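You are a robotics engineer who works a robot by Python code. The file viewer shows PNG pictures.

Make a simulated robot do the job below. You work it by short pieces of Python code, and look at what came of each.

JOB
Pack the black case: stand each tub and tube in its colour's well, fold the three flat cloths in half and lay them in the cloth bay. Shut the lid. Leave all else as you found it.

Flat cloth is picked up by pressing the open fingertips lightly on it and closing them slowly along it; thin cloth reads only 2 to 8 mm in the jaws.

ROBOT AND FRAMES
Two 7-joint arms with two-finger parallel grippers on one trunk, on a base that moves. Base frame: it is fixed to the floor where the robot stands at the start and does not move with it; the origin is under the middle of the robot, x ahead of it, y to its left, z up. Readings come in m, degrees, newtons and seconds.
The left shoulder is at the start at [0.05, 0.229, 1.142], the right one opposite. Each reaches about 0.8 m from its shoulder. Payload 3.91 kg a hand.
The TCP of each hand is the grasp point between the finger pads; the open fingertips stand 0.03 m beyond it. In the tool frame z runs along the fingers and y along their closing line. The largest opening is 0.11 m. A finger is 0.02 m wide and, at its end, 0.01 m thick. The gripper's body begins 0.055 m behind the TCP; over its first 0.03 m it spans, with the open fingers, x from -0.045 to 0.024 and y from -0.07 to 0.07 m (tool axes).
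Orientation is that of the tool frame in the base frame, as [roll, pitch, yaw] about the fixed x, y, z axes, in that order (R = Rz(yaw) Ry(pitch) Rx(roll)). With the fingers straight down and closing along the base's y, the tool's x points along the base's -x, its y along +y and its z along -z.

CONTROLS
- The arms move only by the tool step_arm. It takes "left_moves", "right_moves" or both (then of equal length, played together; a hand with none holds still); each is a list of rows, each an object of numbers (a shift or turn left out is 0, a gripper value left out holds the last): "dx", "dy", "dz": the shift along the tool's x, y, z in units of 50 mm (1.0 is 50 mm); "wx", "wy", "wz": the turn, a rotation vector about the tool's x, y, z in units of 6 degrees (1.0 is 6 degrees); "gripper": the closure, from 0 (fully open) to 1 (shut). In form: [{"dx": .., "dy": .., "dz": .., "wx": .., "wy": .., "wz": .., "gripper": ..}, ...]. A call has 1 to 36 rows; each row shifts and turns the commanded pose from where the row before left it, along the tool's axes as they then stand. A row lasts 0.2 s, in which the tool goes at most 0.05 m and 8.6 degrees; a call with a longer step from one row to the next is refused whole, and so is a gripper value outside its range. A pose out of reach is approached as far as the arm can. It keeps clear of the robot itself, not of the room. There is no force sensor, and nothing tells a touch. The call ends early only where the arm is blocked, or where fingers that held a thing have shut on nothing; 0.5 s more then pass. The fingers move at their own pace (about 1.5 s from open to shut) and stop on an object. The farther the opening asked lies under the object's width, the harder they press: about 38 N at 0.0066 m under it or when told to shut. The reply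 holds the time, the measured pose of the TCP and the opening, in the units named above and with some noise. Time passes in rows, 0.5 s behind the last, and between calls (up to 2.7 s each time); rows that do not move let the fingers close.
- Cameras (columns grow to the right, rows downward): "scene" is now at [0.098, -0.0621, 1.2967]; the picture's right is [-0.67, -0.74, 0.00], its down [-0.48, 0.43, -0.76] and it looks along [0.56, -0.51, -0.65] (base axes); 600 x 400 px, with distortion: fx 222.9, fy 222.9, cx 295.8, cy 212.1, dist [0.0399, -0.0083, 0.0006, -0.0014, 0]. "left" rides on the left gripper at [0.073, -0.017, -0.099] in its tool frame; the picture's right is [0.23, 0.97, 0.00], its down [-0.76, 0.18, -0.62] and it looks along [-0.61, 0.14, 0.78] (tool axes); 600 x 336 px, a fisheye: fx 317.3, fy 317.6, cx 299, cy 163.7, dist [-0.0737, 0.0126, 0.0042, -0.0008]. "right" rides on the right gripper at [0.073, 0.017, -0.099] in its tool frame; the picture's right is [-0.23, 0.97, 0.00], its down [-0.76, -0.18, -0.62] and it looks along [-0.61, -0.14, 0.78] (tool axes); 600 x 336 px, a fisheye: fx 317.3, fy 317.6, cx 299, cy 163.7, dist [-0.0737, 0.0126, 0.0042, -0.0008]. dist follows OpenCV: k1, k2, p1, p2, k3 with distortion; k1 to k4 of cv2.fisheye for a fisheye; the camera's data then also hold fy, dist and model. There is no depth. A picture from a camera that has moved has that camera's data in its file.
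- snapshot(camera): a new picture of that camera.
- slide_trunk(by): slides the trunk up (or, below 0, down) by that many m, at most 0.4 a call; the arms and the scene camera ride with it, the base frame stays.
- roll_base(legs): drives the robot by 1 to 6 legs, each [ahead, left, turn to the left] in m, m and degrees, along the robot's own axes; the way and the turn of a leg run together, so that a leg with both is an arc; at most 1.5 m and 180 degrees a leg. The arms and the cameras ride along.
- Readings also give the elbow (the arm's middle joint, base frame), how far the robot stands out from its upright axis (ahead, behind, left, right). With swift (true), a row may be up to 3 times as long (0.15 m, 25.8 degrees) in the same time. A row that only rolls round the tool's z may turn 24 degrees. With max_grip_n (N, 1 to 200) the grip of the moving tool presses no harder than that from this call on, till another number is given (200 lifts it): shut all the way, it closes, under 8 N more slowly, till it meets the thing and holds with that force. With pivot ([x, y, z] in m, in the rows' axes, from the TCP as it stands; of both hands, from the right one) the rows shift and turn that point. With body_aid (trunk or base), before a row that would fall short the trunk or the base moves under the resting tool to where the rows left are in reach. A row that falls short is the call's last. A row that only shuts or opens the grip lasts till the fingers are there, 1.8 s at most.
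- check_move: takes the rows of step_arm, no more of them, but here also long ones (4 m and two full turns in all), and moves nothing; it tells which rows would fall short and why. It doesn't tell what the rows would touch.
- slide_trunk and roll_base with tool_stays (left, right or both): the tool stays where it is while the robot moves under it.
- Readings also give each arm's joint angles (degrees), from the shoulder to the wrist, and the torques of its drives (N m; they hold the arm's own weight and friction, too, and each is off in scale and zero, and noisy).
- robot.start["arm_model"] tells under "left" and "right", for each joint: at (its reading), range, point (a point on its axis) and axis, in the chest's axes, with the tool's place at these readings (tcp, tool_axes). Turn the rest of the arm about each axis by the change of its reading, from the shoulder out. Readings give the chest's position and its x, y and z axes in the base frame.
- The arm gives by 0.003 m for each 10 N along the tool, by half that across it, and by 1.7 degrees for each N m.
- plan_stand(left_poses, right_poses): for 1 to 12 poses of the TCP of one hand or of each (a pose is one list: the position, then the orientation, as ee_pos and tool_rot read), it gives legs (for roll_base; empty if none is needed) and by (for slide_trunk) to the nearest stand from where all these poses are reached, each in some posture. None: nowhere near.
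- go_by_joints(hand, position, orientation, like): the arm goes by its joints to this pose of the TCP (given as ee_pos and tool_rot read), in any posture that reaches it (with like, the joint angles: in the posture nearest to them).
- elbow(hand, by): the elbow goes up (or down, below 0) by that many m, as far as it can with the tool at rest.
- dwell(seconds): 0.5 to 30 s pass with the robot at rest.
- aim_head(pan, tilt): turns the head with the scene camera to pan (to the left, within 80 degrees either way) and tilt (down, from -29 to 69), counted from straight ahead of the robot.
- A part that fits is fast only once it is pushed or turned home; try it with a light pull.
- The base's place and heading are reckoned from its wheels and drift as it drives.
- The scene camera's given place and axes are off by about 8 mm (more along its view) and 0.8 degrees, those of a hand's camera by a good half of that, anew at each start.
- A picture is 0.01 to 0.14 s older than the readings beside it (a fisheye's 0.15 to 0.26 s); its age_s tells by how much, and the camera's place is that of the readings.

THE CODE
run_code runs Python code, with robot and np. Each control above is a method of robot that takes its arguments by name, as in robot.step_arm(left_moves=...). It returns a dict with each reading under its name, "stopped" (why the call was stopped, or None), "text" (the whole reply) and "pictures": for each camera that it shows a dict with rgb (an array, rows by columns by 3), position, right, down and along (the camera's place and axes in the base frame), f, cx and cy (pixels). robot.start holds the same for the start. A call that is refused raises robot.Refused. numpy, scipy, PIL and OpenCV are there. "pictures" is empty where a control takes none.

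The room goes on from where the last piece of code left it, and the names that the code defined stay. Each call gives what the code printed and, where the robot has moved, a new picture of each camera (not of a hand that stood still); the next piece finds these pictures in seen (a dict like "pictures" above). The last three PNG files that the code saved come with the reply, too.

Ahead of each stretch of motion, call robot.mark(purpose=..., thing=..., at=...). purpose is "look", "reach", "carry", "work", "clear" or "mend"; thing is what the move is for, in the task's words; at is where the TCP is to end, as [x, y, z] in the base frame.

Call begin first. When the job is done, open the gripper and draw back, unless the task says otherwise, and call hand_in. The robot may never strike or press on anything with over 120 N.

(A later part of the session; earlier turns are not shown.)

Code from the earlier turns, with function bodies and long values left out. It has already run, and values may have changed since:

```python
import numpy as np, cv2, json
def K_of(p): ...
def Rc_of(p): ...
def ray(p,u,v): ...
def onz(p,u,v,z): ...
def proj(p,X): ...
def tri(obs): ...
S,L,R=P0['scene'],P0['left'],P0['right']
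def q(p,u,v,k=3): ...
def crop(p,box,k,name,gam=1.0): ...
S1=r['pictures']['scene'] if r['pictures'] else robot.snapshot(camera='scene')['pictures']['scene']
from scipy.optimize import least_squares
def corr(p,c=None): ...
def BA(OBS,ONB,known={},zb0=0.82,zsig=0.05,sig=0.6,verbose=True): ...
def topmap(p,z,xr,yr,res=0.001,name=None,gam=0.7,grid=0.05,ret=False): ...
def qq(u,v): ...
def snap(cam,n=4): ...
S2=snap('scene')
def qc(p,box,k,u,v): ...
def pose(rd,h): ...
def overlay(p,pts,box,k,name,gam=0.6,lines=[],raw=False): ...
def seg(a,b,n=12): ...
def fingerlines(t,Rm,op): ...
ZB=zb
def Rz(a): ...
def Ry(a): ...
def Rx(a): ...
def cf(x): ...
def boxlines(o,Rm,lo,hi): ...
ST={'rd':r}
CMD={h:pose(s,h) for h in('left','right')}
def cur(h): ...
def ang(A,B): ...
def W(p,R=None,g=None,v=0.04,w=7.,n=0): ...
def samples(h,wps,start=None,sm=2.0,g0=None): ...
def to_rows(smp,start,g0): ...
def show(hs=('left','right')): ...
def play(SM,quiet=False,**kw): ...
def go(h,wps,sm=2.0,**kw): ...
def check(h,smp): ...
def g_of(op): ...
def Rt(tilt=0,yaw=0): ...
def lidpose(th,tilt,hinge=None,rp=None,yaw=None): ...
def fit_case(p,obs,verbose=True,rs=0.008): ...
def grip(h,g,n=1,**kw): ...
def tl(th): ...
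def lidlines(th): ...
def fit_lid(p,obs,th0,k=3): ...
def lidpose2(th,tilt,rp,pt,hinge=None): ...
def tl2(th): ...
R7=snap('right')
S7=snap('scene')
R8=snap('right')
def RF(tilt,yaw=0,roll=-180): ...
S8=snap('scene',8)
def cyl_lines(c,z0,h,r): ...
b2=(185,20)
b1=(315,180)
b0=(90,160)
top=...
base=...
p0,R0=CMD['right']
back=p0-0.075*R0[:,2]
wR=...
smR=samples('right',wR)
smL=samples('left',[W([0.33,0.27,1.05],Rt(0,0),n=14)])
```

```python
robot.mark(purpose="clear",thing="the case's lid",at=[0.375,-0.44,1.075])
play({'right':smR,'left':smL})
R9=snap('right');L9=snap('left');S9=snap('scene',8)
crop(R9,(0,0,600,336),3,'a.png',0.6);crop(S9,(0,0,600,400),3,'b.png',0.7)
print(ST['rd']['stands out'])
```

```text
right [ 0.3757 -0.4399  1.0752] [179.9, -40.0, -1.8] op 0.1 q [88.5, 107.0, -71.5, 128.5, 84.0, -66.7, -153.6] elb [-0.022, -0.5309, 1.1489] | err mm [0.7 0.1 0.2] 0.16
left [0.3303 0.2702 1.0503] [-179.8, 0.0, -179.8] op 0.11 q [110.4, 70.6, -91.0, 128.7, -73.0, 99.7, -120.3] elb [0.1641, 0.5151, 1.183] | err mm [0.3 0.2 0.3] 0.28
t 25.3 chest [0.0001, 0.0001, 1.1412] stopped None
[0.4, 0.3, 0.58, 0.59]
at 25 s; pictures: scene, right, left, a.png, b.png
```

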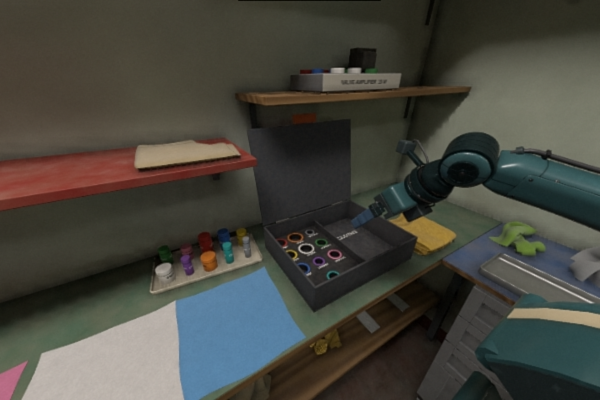

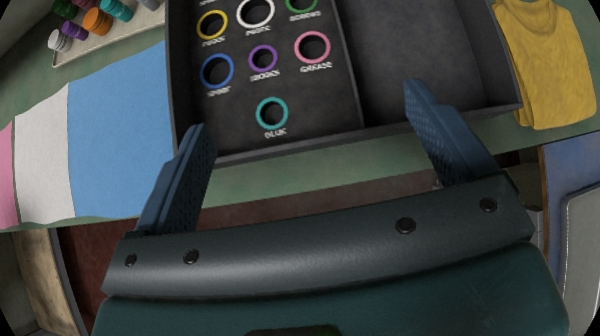

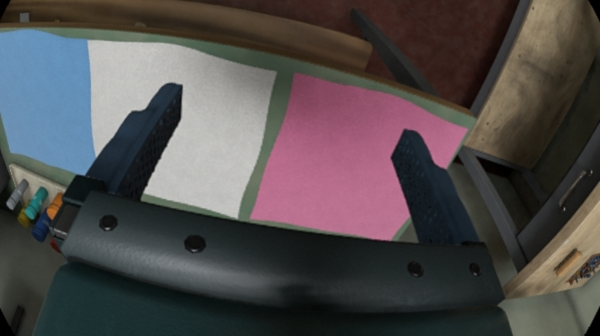

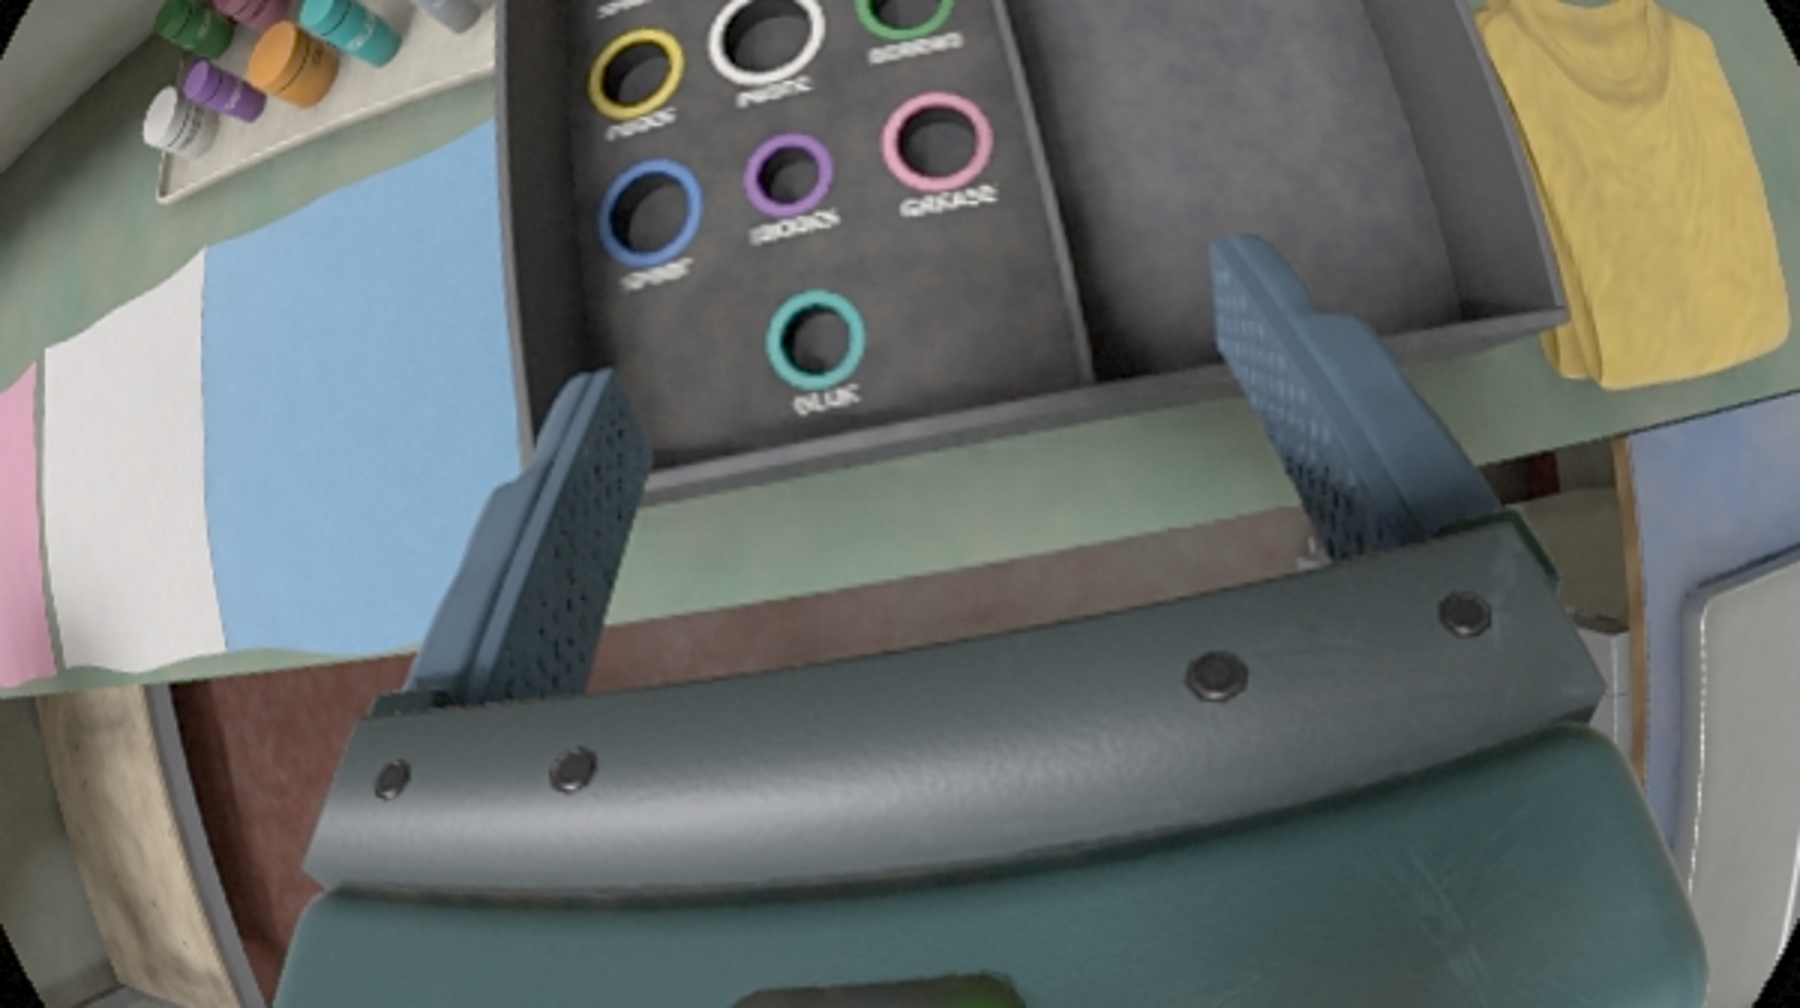

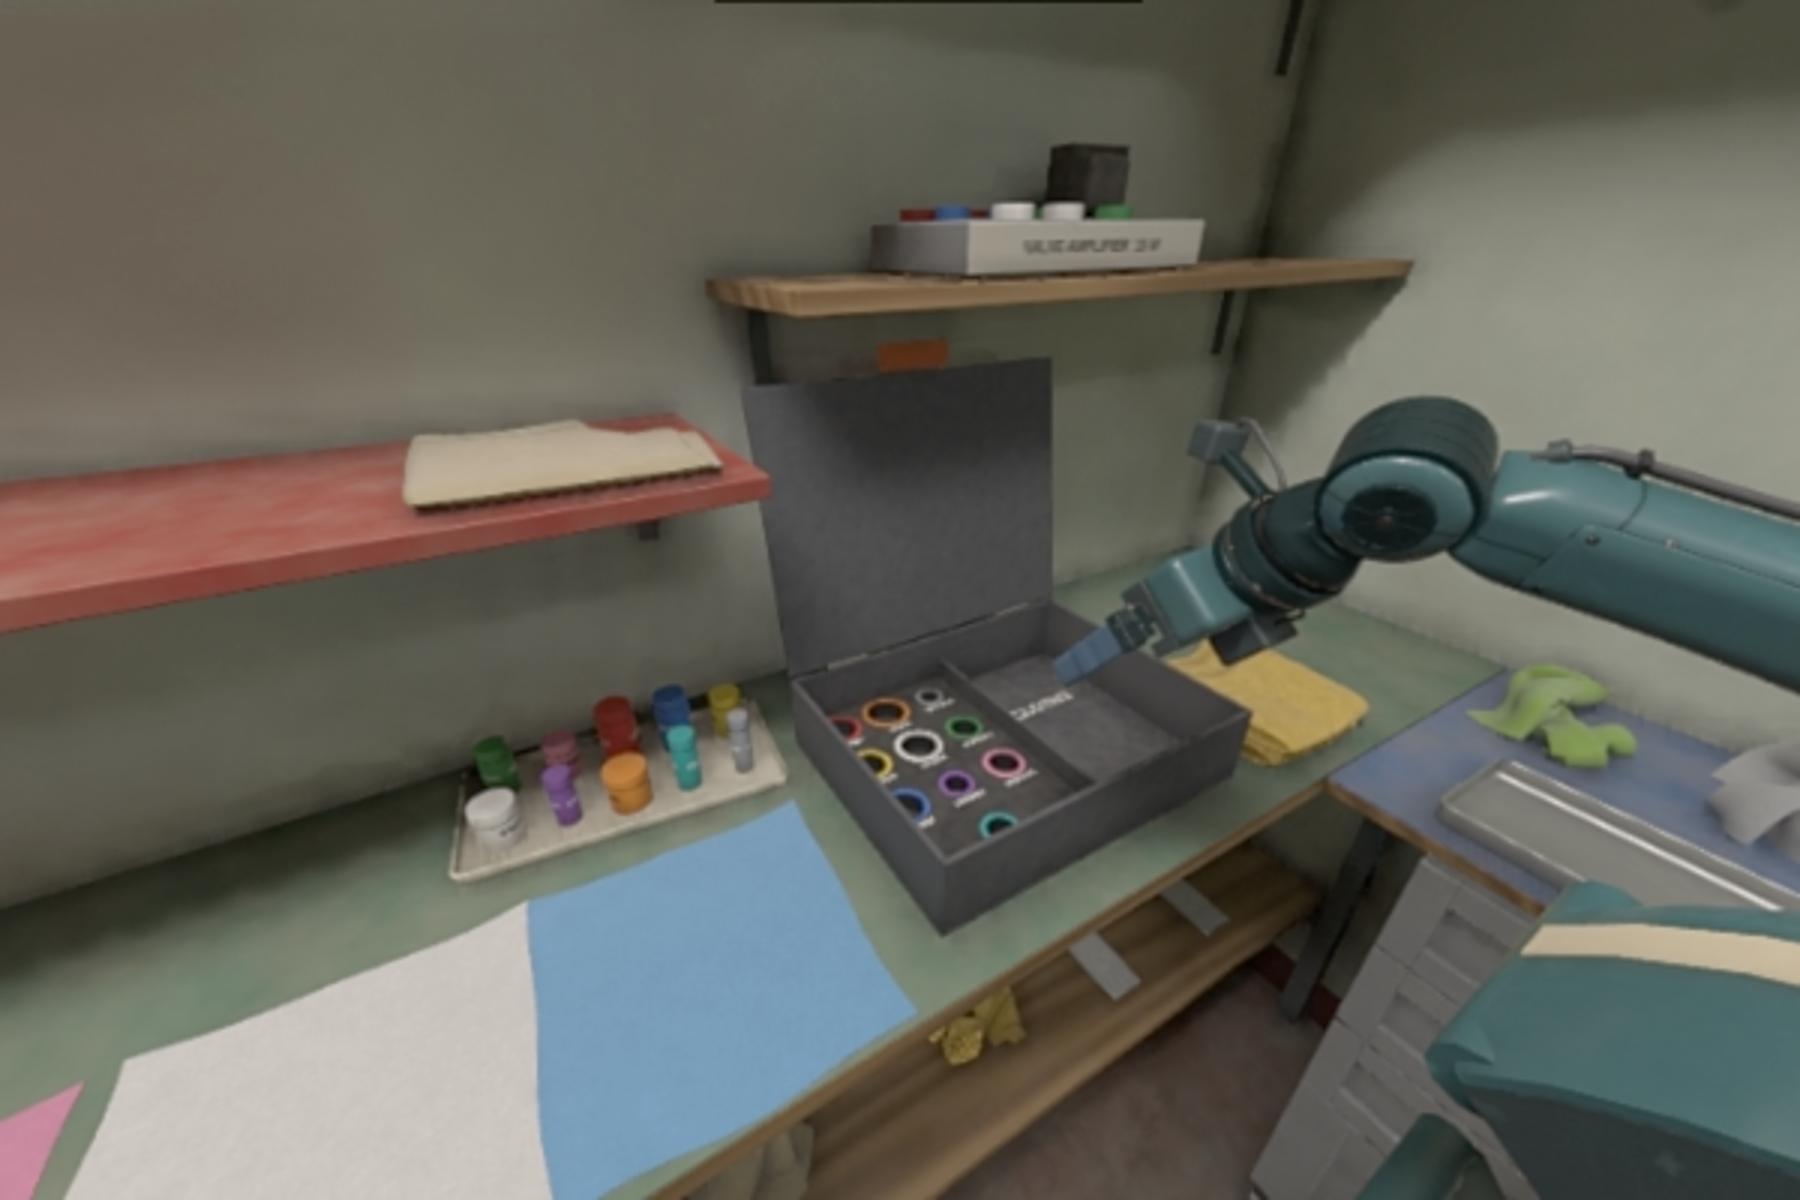

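```python
robot.mark(purpose="reach",thing="the tubs and tubes on the tray",at=[0.46,-0.40,1.075])
def roll(legs,**kw):
    t0=ST['rd']['clock'];rd=robot.roll_base(legs=legs,**kw);ST['rd']=rd
    for h in CMD: CMD[h]=cur(h)
    print('took',rd['clock']-t0,'base',rd['robot x, y, heading'],'stopped',rd['stopped'],rd['stands out']);return rd
rd=roll([[0.085,0.04,0]])
print(rd['text'])
R10=snap('right',6);L10=snap('left');S10=snap('scene',8)
crop(R10,(0,0,600,336),3,'a.png',0.6);crop(S10,(0,0,600,400),3,'b.png',0.7)
```

```text
took 1.5 base [0.0834, 0.0391, -0.1] stopped None [0.4, 0.3, 0.58, 0.59]
clock: 26.8
left_ee_pos: [0.4143, 0.3104, 1.0506]
left_tool_rot: [-179.8, 0.0, -179.7]
left_opening: 0.11
left_joint angles: [110.4, 70.6, -91.0, 128.7, -73.0, 99.7, -120.3]
left_joint torques: [5.88, -2.16, 3.88, -0.9, -0.05, -0.01, 0.03]
left_elbow: [0.2479, 0.5551, 1.1829]
right_ee_pos: [0.4608, -0.3995, 1.0751]
right_tool_rot: [-179.9, -40.0, -2.0]
right_opening: 0.1
right_joint angles: [88.5, 107.1, -71.5, 128.5, 84.1, -66.7, -153.5]
right_joint torques: [2.9, 0.21, 4.94, -1.25, -0.27, 0.49, -0.03]
right_elbow: [0.0631, -0.4911, 1.1489]
trunk travel left (down, up): [-0.361, 0.142]
robot x, y, heading: [0.0834, 0.0391, -0.1]
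stands out: [0.4, 0.3, 0.58, 0.59]
chest position: [0.0845, 0.04, 1.1413]
chest axes: [[1.0, 0.0013, 0.0003], [-0.0013, 1.0, 0.0002], [-0.0003, -0.0002, 1.0]]
head pan, tilt: [-33.1, 30.0]
at 27 s; pictures: scene, right, left, a.png, b.png
```

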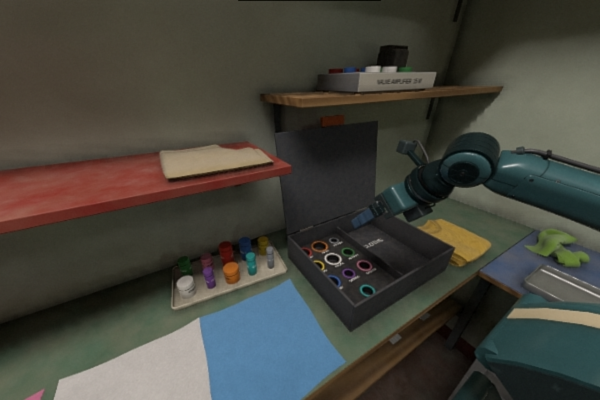

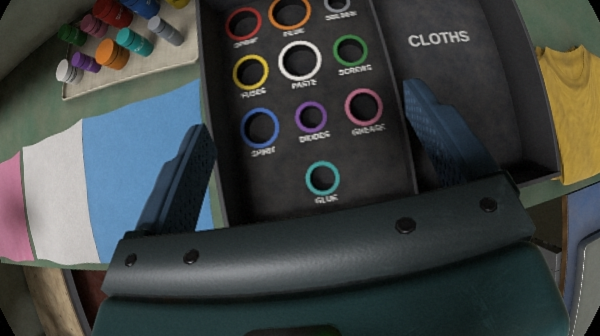

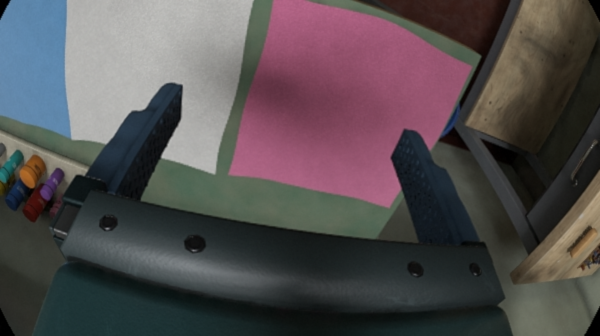

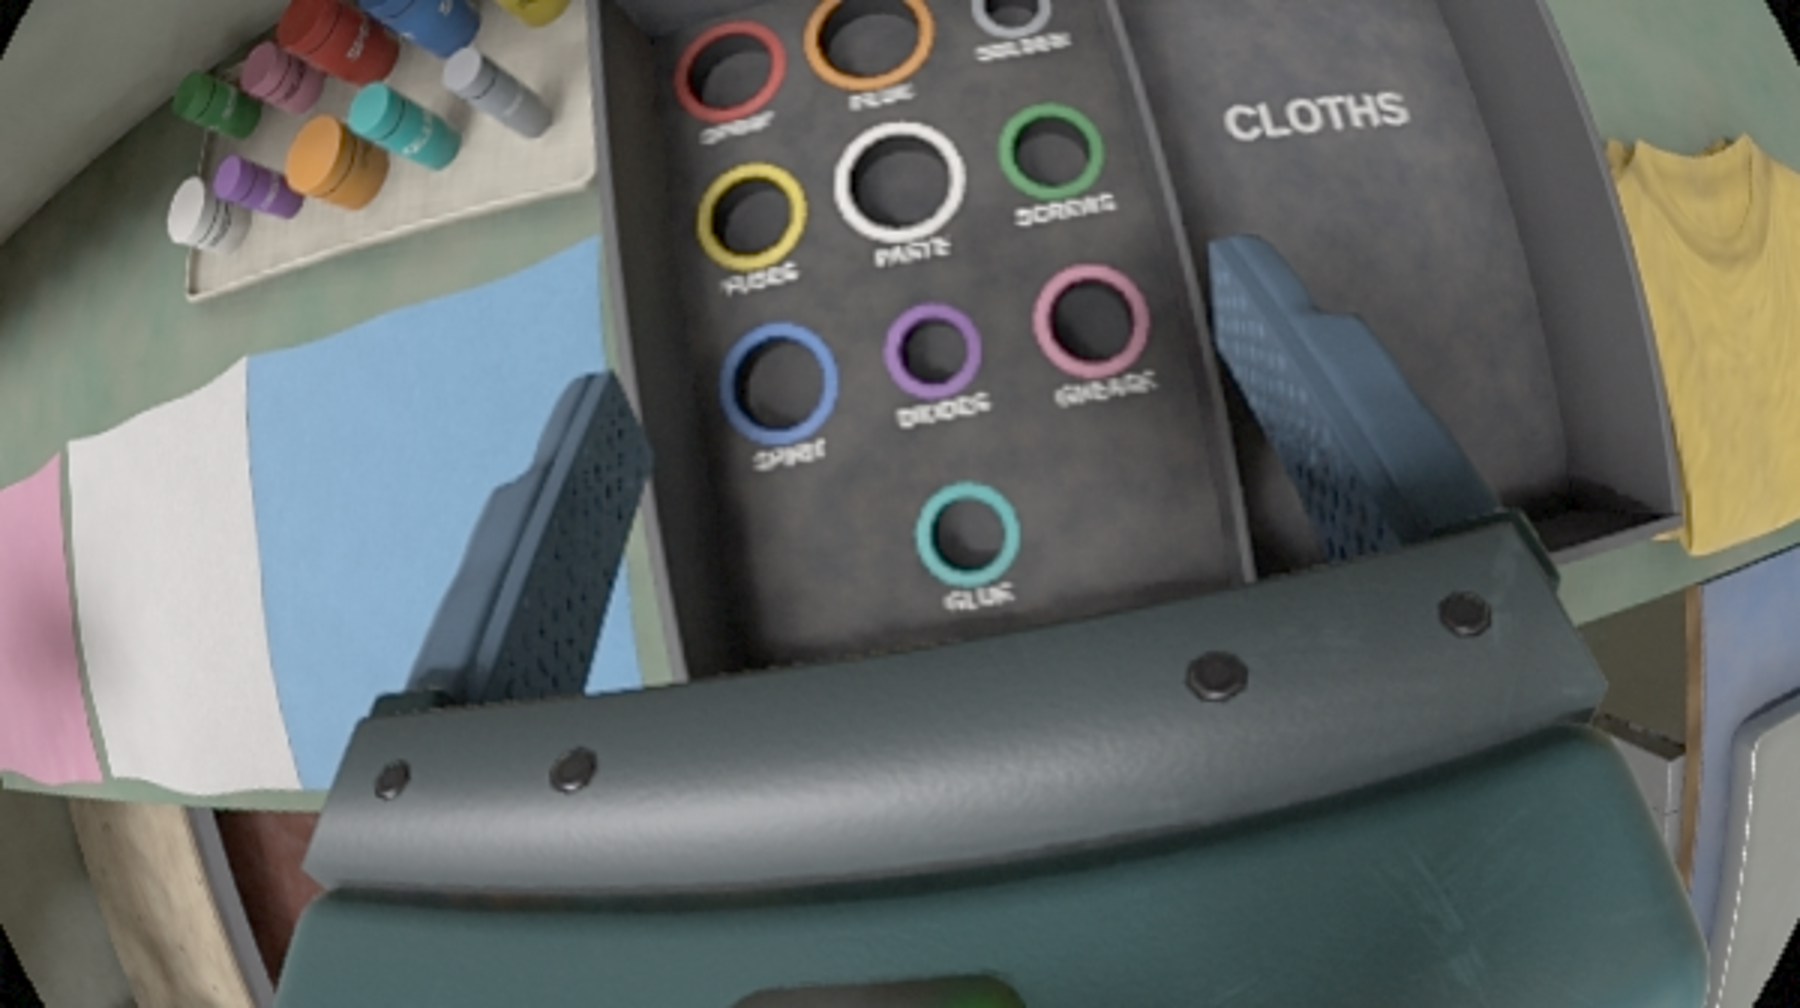

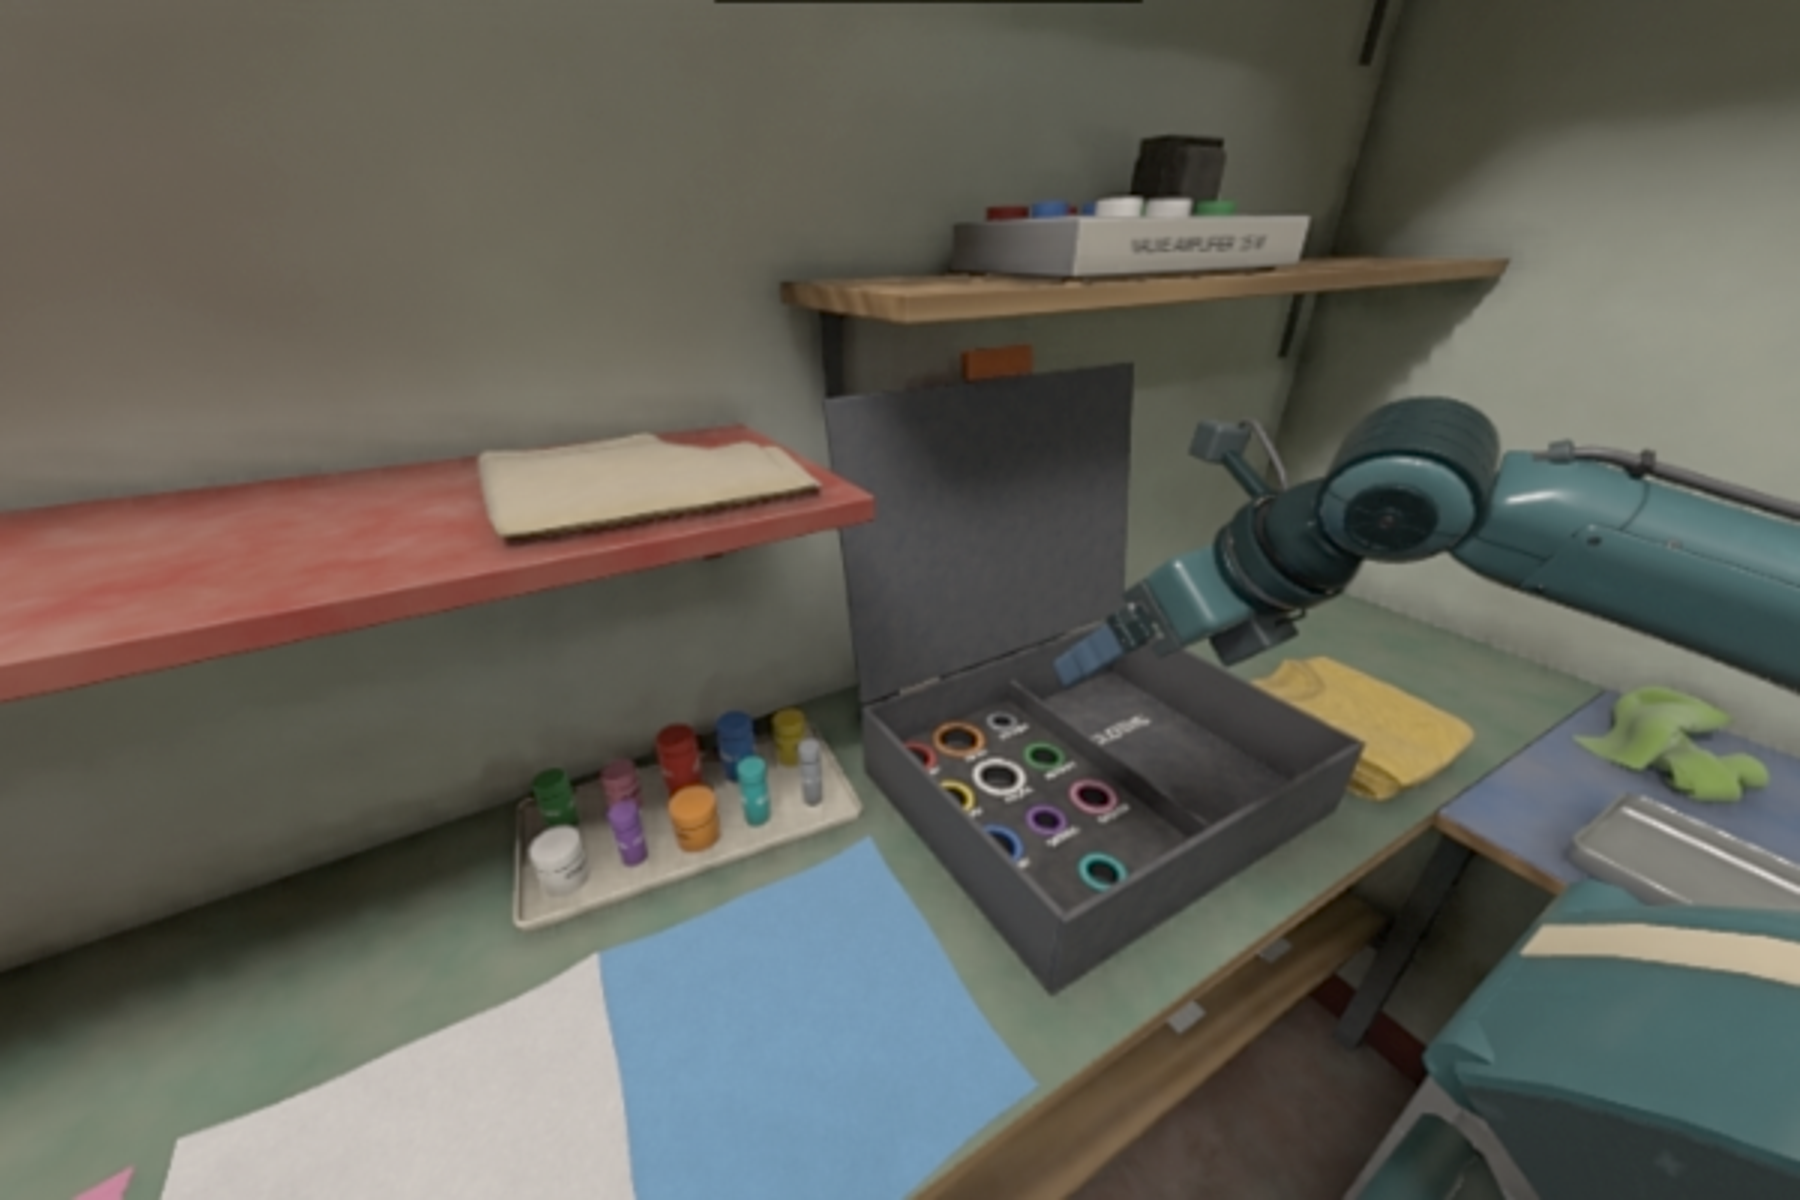

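```python
from scipy.ndimage import map_coordinates, gaussian_filter1d
WL0={'red':(.655,-.328),'orange':(.653,-.392),'grey':(.651,-.452),'yellow':(.587,-.326),'white':(.585,-.389),'green':(.583,-.451),'blue':(.517,-.324),'purple':(.515,-.386),'pink':(.513,-.448),'teal':(.447,-.384)}
def sample(pc,X):
    uv=proj(pc,X.reshape(-1,3));im=pc['rgb'].astype(float)
    ok=(uv[:,0]>1)&(uv[:,0]<im.shape[1]-2)&(uv[:,1]>1)&(uv[:,1]<im.shape[0]-2)
    v=np.stack([map_coordinates(im[...,c],[uv[:,1],uv[:,0]],order=3,mode='nearest') for c in range(3)],1)
    return v.reshape(X.shape),ok.reshape(X.shape[:-1])
def circfit(P,c0,r0,fs=0.0003):
    o=least_squares(lambda x:np.hypot(*(P-x[:2]).T)-x[2],[c0[0],c0[1],r0],loss='cauchy',f_scale=fs)
    return o.x,np.median(np.abs(o.fun))
def ringfit(p,c,z,rmax=0.033,it=3):
    pc=corr(p);c=np.array(c[:2],float);a=np.linspace(0,2*np.pi,72,endpoint=False);rr=np.arange(0.006,rmax,0.0002)
    for _ in range(it):
        Xg=np.stack([c[0]+np.outer(np.cos(a),rr),c[1]+np.outer(np.sin(a),rr),np.full((72,len(rr)),z)],-1)
        v,ok=sample(pc,Xg);b=gaussian_filter1d(v.max(-1),3,axis=1);g=np.gradient(b,axis=1)
        Pi=[];Po=[];Pm=[]
        for k in range(72):
            if not ok[k].all(): continue
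            i=np.argmax(g[k,:int(len(rr)*.8)]);j=i+8+np.argmin(g[k,i+8:i+45])
            if g[k,i]<0.6: continue
            Pi.append(Xg[k,i,:2]);Po.append(Xg[k,j,:2])
        if len(Pi)<15: return None
        Pi=np.array(Pi);Po=np.array(Po)
        xi,ei=circfit(Pi,c,np.median(np.hypot(*(Pi-c).T)));xo,eo=circfit(Po,c,np.median(np.hypot(*(Po-c).T)));c=xi[:2]
    return xi,xo,len(Pi),ei
cen={}
for nm,p in(('R9',R9),('R10',R10),('S9',S9),('S10',S10)):
    print(nm)
    for n,c in WL0.items():
        try: f=ringfit(p,c,0.852)
        except Exception as e: f=None
        if f: print('  ',n,f[0],f[1],f[2],round(f[3]*1000,2));cen[nm,n]=(p,*proj(corr(p),[*f[0][:2],0.852])[0])
for n in('white','purple','pink','green','teal','blue'):
    print(n,[tri([(corr(cen[k,n][0]),*cen[k,n][1:]) for k in ks]) for ks in(('R9','R10'),('R10','S10'),('R9','S9')) if all((k,n) in cen for k in ks)])
topmap(R10,0.852,(0.38,0.72),(-0.70,-0.26),0.0003,'a.png',grid=0.05,gam=0.6);
```

```text
R9
   yellow [ 0.5911 -0.3266  0.0177] [ 0.5912 -0.3265  0.0228] 72 0.15
   white [ 0.5888 -0.3883  0.0208] [ 0.5887 -0.3883  0.0259] 47 0.16
   green [ 0.5862 -0.4498  0.016 ] [ 0.5823 -0.456   0.0254] 26 3.0
   blue [ 0.5203 -0.3246  0.0187] [ 0.5205 -0.3245  0.0236] 72 0.12
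   purple [ 0.5178 -0.3859  0.0132] [ 0.5181 -0.3859  0.0181] 72 0.19
   pink [ 0.5156 -0.4472  0.0166] [ 0.5156 -0.4471  0.0216] 72 0.16
   teal [ 0.4476 -0.3837  0.0142] [ 0.4477 -0.3836  0.0191] 72 0.19
R10
   red [ 0.6606 -0.3289  0.0198] [ 0.6608 -0.3288  0.0248] 72 0.17
   orange [ 0.6583 -0.3904  0.0223] [ 0.6584 -0.3902  0.0272] 48 0.12
   grey [ 0.6557 -0.4516  0.0116] [ 0.6559 -0.4516  0.0166] 37 0.18
   yellow [ 0.5898 -0.3269  0.0176] [ 0.5899 -0.3268  0.0227] 72 0.17
   white [ 0.5875 -0.3882  0.0207] [ 0.5876 -0.3881  0.0257] 72 0.12
   green [ 0.5853 -0.4492  0.0157] [ 0.5855 -0.4492  0.0204] 72 0.11
   blue [ 0.5194 -0.325   0.0187] [ 0.5195 -0.3249  0.0236] 72 0.1
   purple [ 0.5172 -0.3861  0.0132] [ 0.5173 -0.386   0.018 ] 72 0.17
   pink [ 0.5151 -0.4469  0.0166] [ 0.5152 -0.4469  0.0215] 72 0.19
   teal [ 0.4474 -0.3839  0.0141] [ 0.4474 -0.3838  0.0189] 72 0.14
S9
   red [ 0.6556 -0.3299  0.0174] [ 0.6568 -0.3301  0.0251] 48 0.41
   orange [ 0.654  -0.3907  0.0199] [ 0.6548 -0.3904  0.0281] 72 0.56
   grey [ 0.6526 -0.4513  0.0101] [ 0.6526 -0.4504  0.017 ] 72 0.31
   yellow [ 0.5863 -0.3277  0.016 ] [ 0.5877 -0.3273  0.0237] 52 0.21
   white [ 0.5847 -0.3883  0.019 ] [ 0.5849 -0.3882  0.0262] 72 0.46
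   green [ 0.582  -0.4488  0.0143] [ 0.5838 -0.4495  0.0211] 72 0.34
   blue [ 0.5159 -0.3247  0.0175] [ 0.5172 -0.3258  0.0238] 43 0.12
   purple [ 0.5144 -0.3859  0.0119] [ 0.5152 -0.3864  0.0186] 72 0.24
   pink [ 0.5127 -0.447   0.0152] [ 0.5134 -0.4472  0.0223] 72 0.38
   teal [ 0.4445 -0.3836  0.0133] [ 0.4457 -0.3843  0.0192] 50 0.15
S10
   red [ 0.656  -0.3291  0.0183] [ 0.6574 -0.331   0.0244] 32 0.2
   orange [ 0.6545 -0.3902  0.0207] [ 0.6556 -0.3904  0.0282] 72 0.37
   grey [ 0.6531 -0.4513  0.0098] [ 0.6532 -0.4515  0.0173] 72 0.3
   yellow [ 0.5865 -0.3269  0.0171] [ 0.5873 -0.3284  0.0225] 34 0.17
   white [ 0.5848 -0.3881  0.0193] [ 0.5854 -0.3883  0.0263] 72 0.32
   green [ 0.5829 -0.4488  0.0145] [ 0.5831 -0.4492  0.0216] 72 0.28
   blue [ 0.5164 -0.3244  0.0181] [ 0.5177 -0.3255  0.024 ] 33 0.12
   purple [ 0.5151 -0.386   0.0121] [ 0.5146 -0.3863  0.0187] 72 0.24
   pink [ 0.5134 -0.4471  0.0153] [ 0.514  -0.4473  0.0222] 72 0.28
   teal [ 0.445  -0.384   0.0133] [ 0.4447 -0.3842  0.0196] 72 0.14
white [(array([ 0.586 , -0.3888,  0.8561]), [0.0003, 0.0003]), (array([ 0.5867, -0.3886,  0.8512]), [0.0011, 0.0011]), (array([ 0.5873, -0.3888,  0.8515]), [0.0016, 0.0016])]
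purple [(array([ 0.5168, -0.3863,  0.8542]), [0.0, 0.0]), (array([ 0.5166, -0.3865,  0.8511]), [0.0009, 0.0009]), (array([ 0.5168, -0.3864,  0.8511]), [0.0014, 0.0014])]
pink [(array([ 0.5151, -0.447 ,  0.853 ]), [0.0002, 0.0002]), (array([ 0.5145, -0.4473,  0.8514]), [0.0008, 0.0008]), (array([ 0.5148, -0.4477,  0.8511]), [0.0012, 0.0012])]
green [(array([ 0.5848, -0.4494,  0.8538]), [0.0005, 0.0005]), (array([ 0.5848, -0.4497,  0.8508]), [0.0009, 0.0009]), (array([ 0.5856, -0.4503,  0.8504]), [0.0015, 0.0015])]
teal [(array([ 0.4474, -0.3839,  0.853 ]), [0.0, 0.0]), (array([ 0.4465, -0.3843,  0.8509]), [0.001, 0.001]), (array([ 0.4467, -0.3841,  0.8508]), [0.0013, 0.0013])]
blue [(array([ 0.5186, -0.326 ,  0.8558]), [0.0, 0.0]), (array([ 0.5187, -0.3252,  0.8504]), [0.0011, 0.0011]), (array([ 0.5189, -0.3252,  0.851 ]), [0.0018, 0.0018])]
at 27 s; pictures: a.png
```

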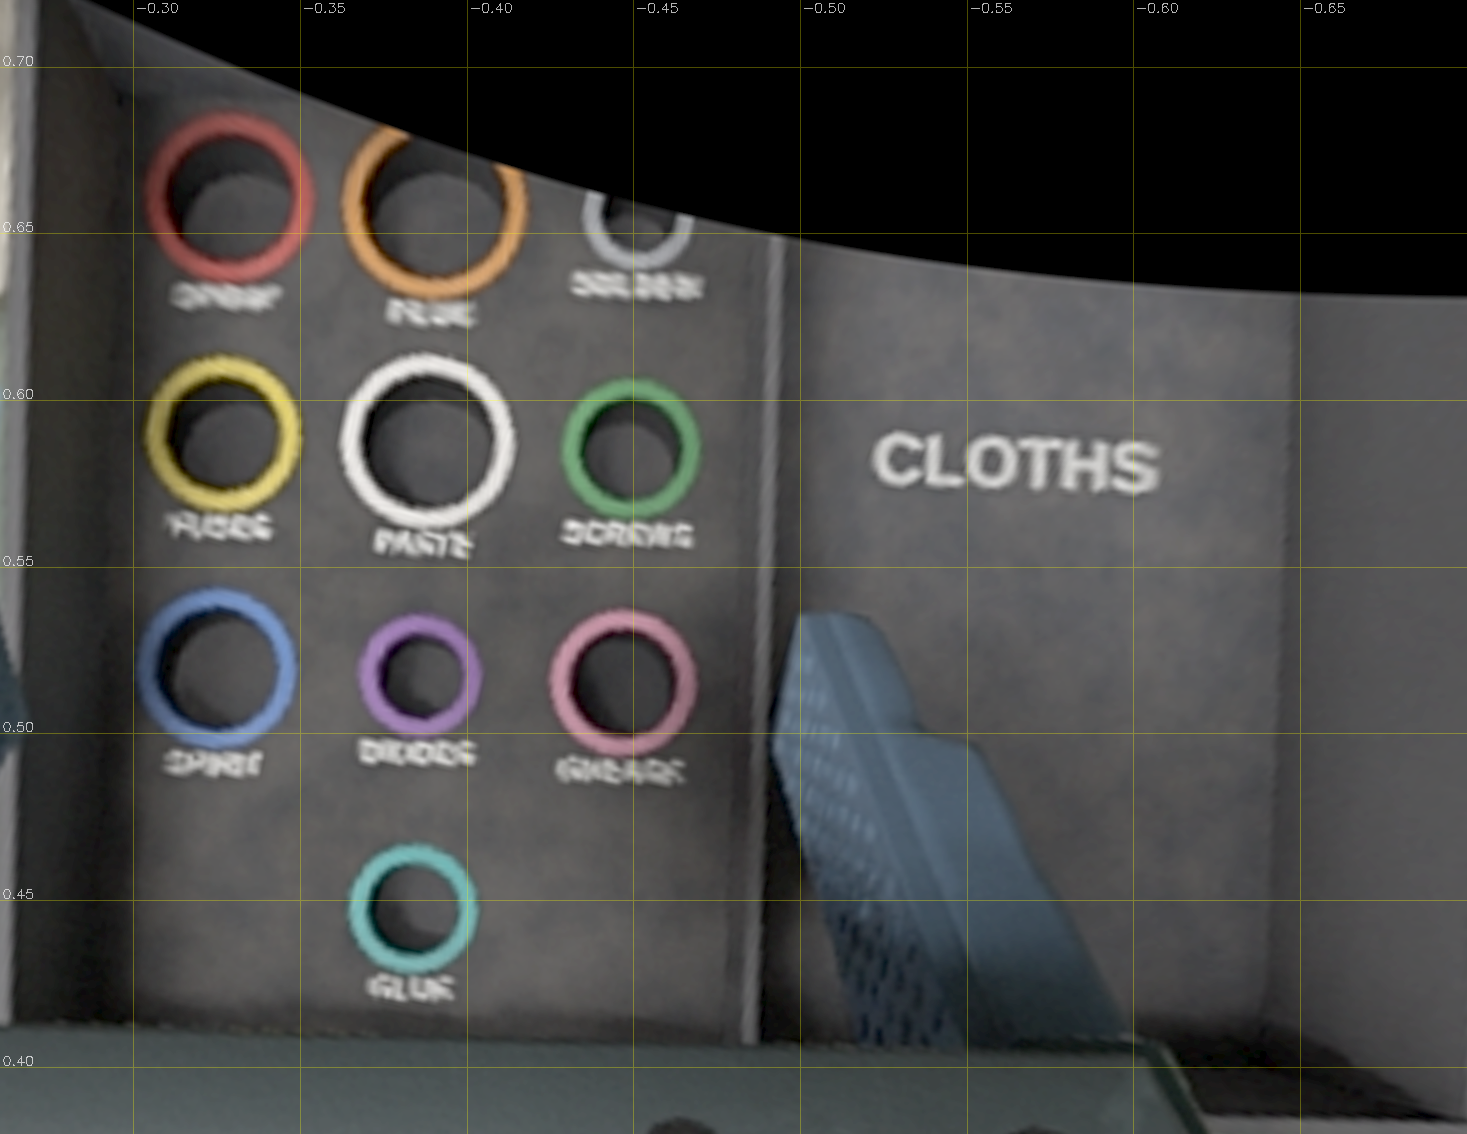

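```python
crop(S10,(160,225,295,315),12,'a.png',0.65)
crop(R10,(45,0,205,105),10,'b.png',0.65)
crop(S9,(140,218,270,298),12,'c.png',0.65)
```

```text
at 27 s; pictures: a.png, b.png, c.png
```

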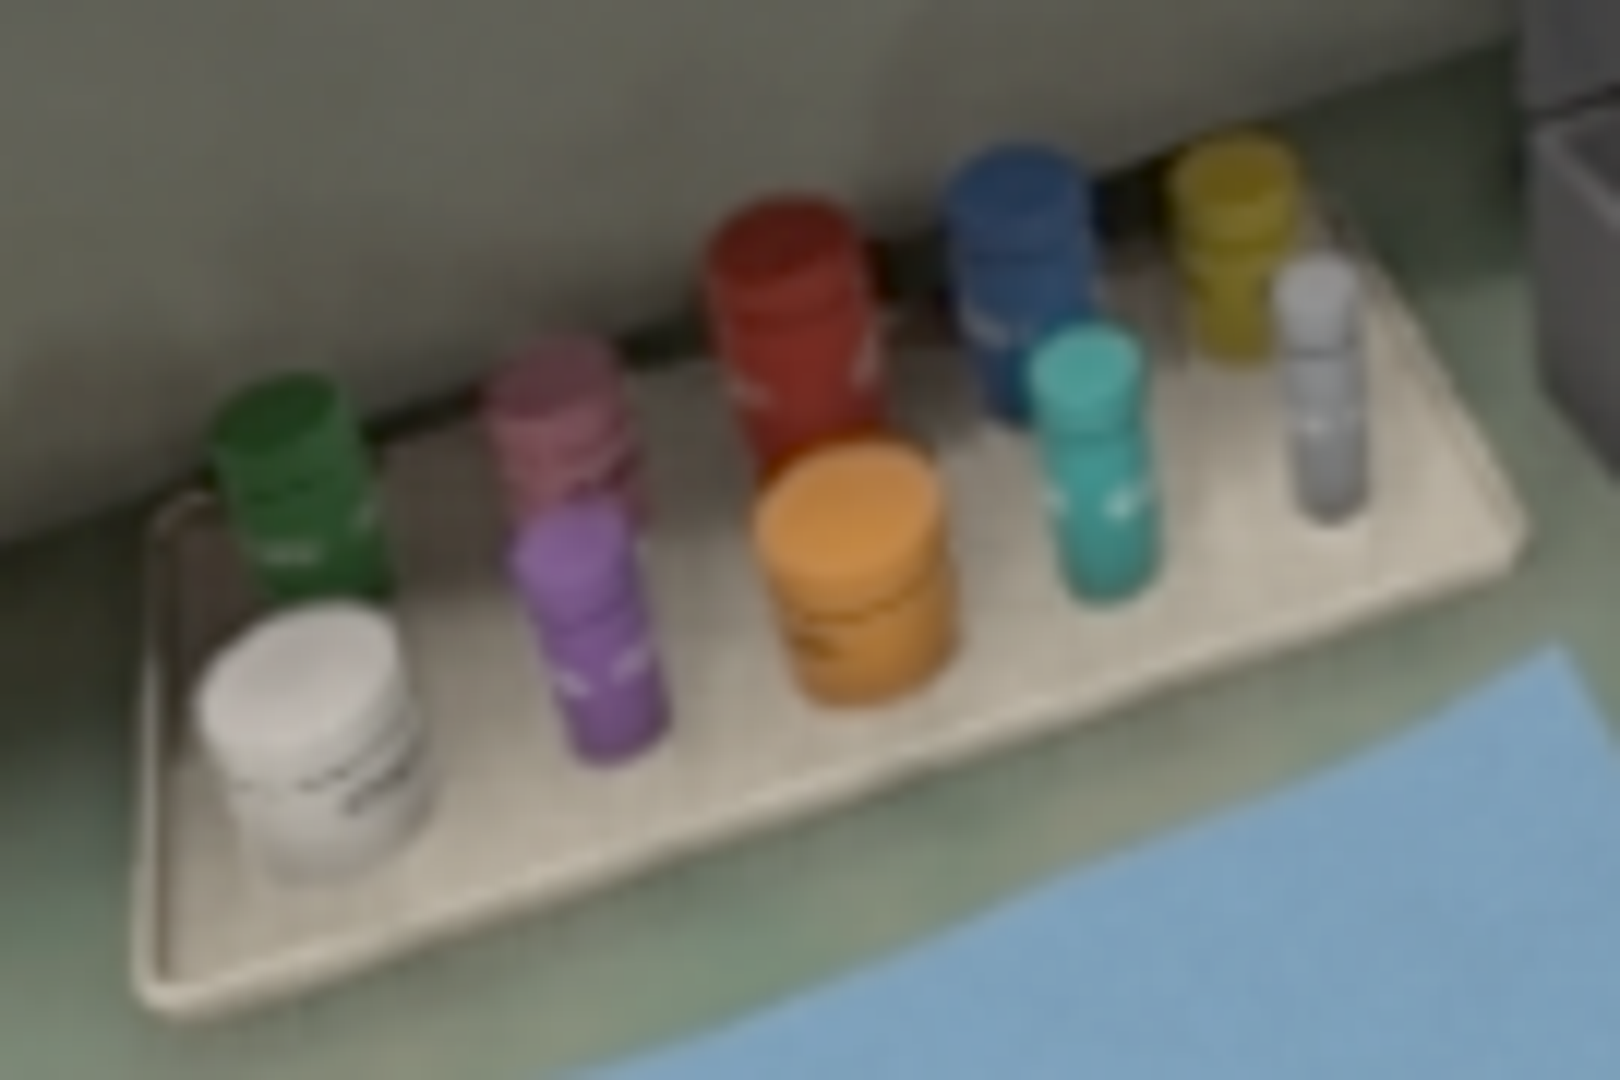

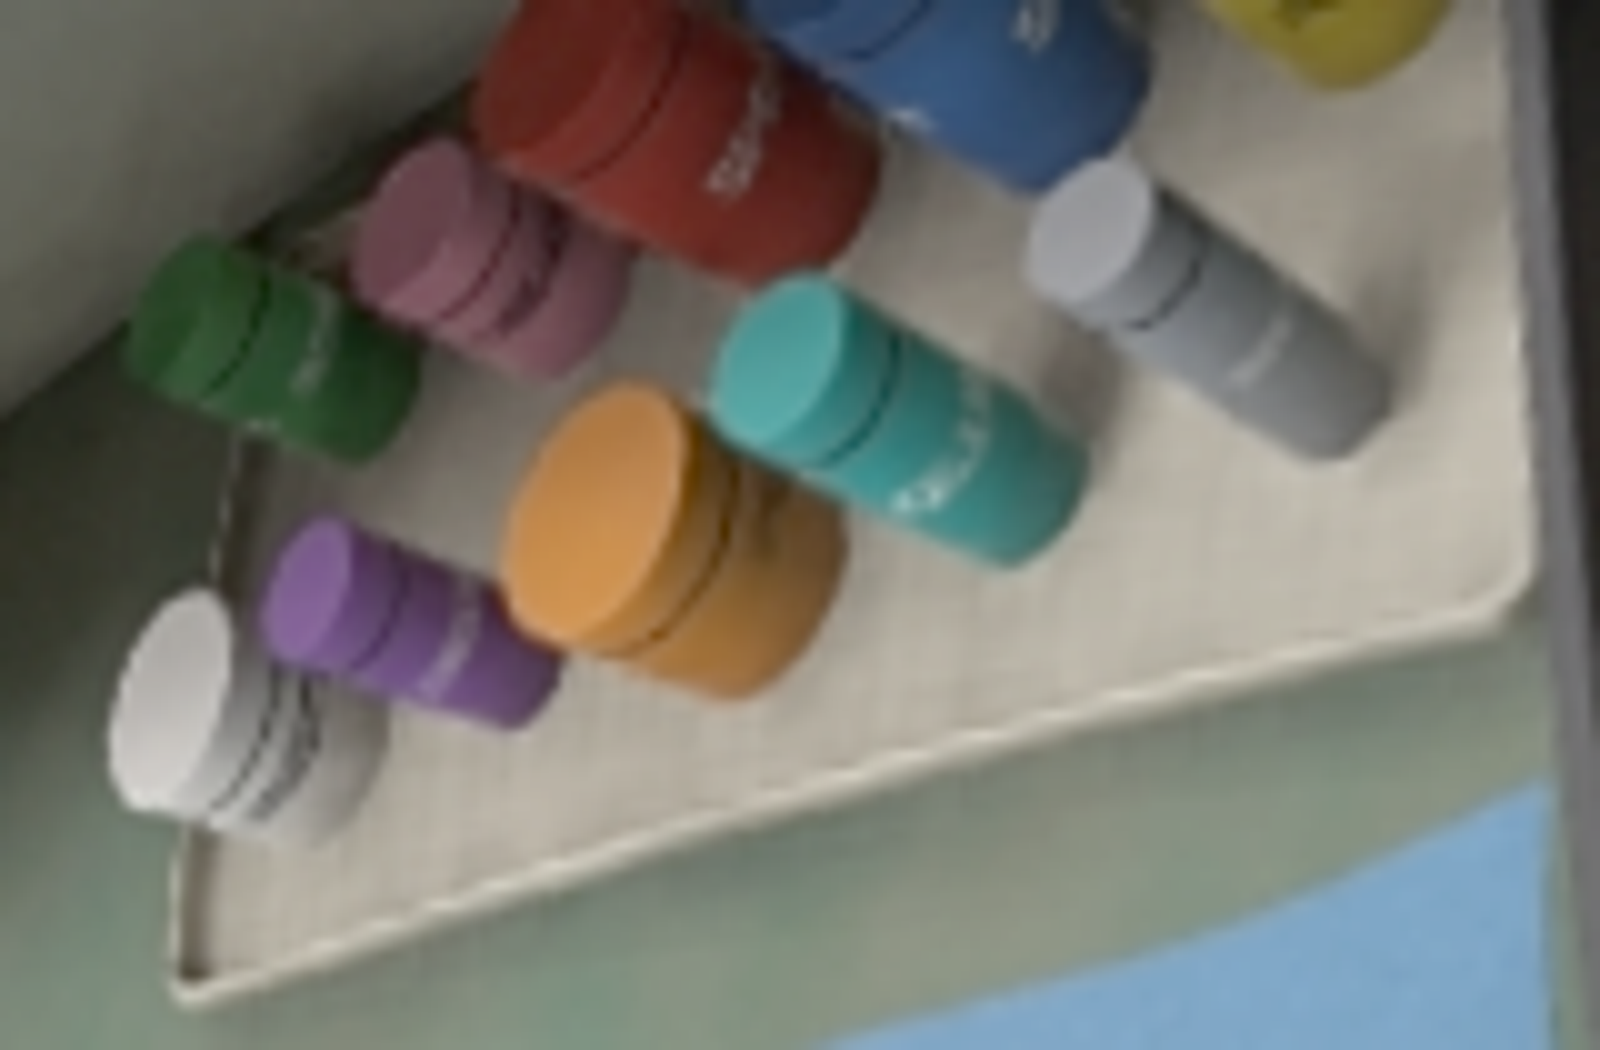

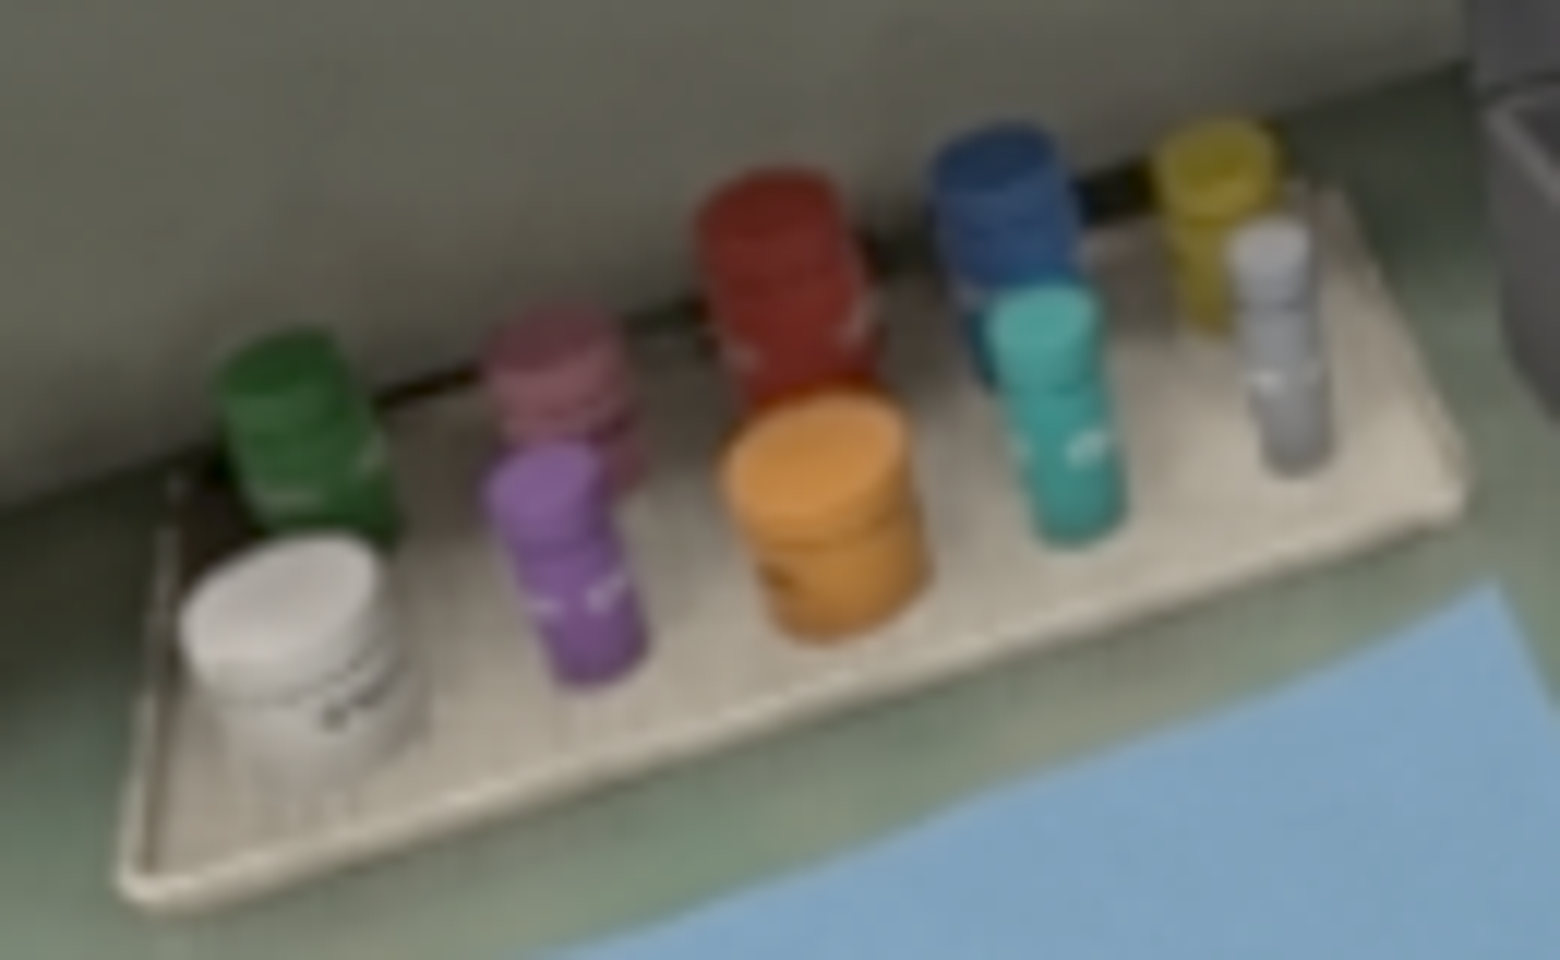

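```python
bS=(160,225);bR=(45,0);b9=(140,218)
T={'green':[qc(S10,bS,12,277,412),qc(R10,bR,10,170,303),qc(S9,b9,12,277,366)],
'pink':[qc(S10,bS,12,551,378),qc(R10,bR,10,412,212),qc(S9,b9,12,549,340)],
'red':[qc(S10,bS,12,782,243),qc(R10,bR,10,548,62),qc(S9,b9,12,765,208)],
'blue':[qc(S10,bS,12,1016,188),qc(S9,b9,12,995,162),qc(S2,b2,11,908,170)],
'yellow':[qc(S10,bS,12,1237,168),qc(S9,b9,12,1215,153),qc(S1,b1,12,1277,350)],
'white':[qc(S10,bS,12,298,673),qc(R10,bR,10,170,700),qc(S9,b9,12,280,596)],
'purple':[qc(S10,bS,12,570,543),qc(R10,bR,10,307,585),qc(S9,b9,12,545,477)],
'orange':[qc(S10,bS,12,849,508),qc(R10,bR,10,595,515),qc(S9,b9,12,815,448)],
'teal':[qc(S10,bS,12,1087,365),qc(R10,bR,10,777,358),qc(S9,b9,12,1044,317)],
'grey':[qc(S10,bS,12,1316,283),qc(R10,bR,10,1090,228),qc(S9,b9,12,1268,247)]}
WR={'red':.020,'orange':.0225,'grey':.012,'yellow':.018,'white':.021,'green':.016,'blue':.019,'purple':.0135,'pink':.017,'teal':.0145}
IT={}
for n,o in T.items():
    Xt,e=tri([(corr(p),u,v) for p,u,v in o]);IT[n]=Xt;print(n,Xt,e)
ZT=0.824
for nm,p,box,k in(('a.png',S10,(160,225,295,315),12),('b.png',R10,(45,0,205,105),10)):
    ls=[]
    for n,c in IT.items(): ls+=cyl_lines(c,ZT,c[2]-ZT,WR[n]-.002)
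    overlay(p,[],box,k,nm,0.65,ls)
print('red shelf',tri([(corr(S10),*qq(873,497)),(corr(S9),*qq(769,477)),(corr(S1),*qq(1531,396))]),tri([(corr(S10),*qq(875,520)),(corr(S9),*qq(771,497)),(corr(S1),*qq(1516,423))]))
```

```text
green [ 0.7855 -0.0046  0.8913] [0.0029, 0.0063, 0.0034]
pink [ 0.7786 -0.0621  0.8782] [0.0024, 0.0058, 0.0034]
red [ 0.7672 -0.1189  0.903 ] [0.0028, 0.0046, 0.0018]
blue [ 0.752  -0.1749  0.903 ] [0.0003, 0.0006, 0.0009]
yellow [ 0.7675 -0.2395  0.8719] [0.0017, 0.0008, 0.0013]
white [0.7137 0.0055 0.8757] [0.0021, 0.0041, 0.002]
purple [ 0.7062 -0.0517  0.8888] [0.0022, 0.0044, 0.0023]
orange [ 0.6976 -0.1092  0.8748] [0.0018, 0.0028, 0.001]
teal [ 0.6895 -0.1668  0.8964] [0.002, 0.0034, 0.0014]
grey [ 0.6824 -0.2239  0.8993] [0.0012, 0.0026, 0.0014]
red shelf (array([ 0.5937, -0.25  ,  1.1684]), [0.0004, 0.0003, 0.0001]) (array([ 0.5872, -0.2471,  1.1547]), [0.0003, 0.0001, 0.0004])
at 27 s; pictures: a.png, b.png
```

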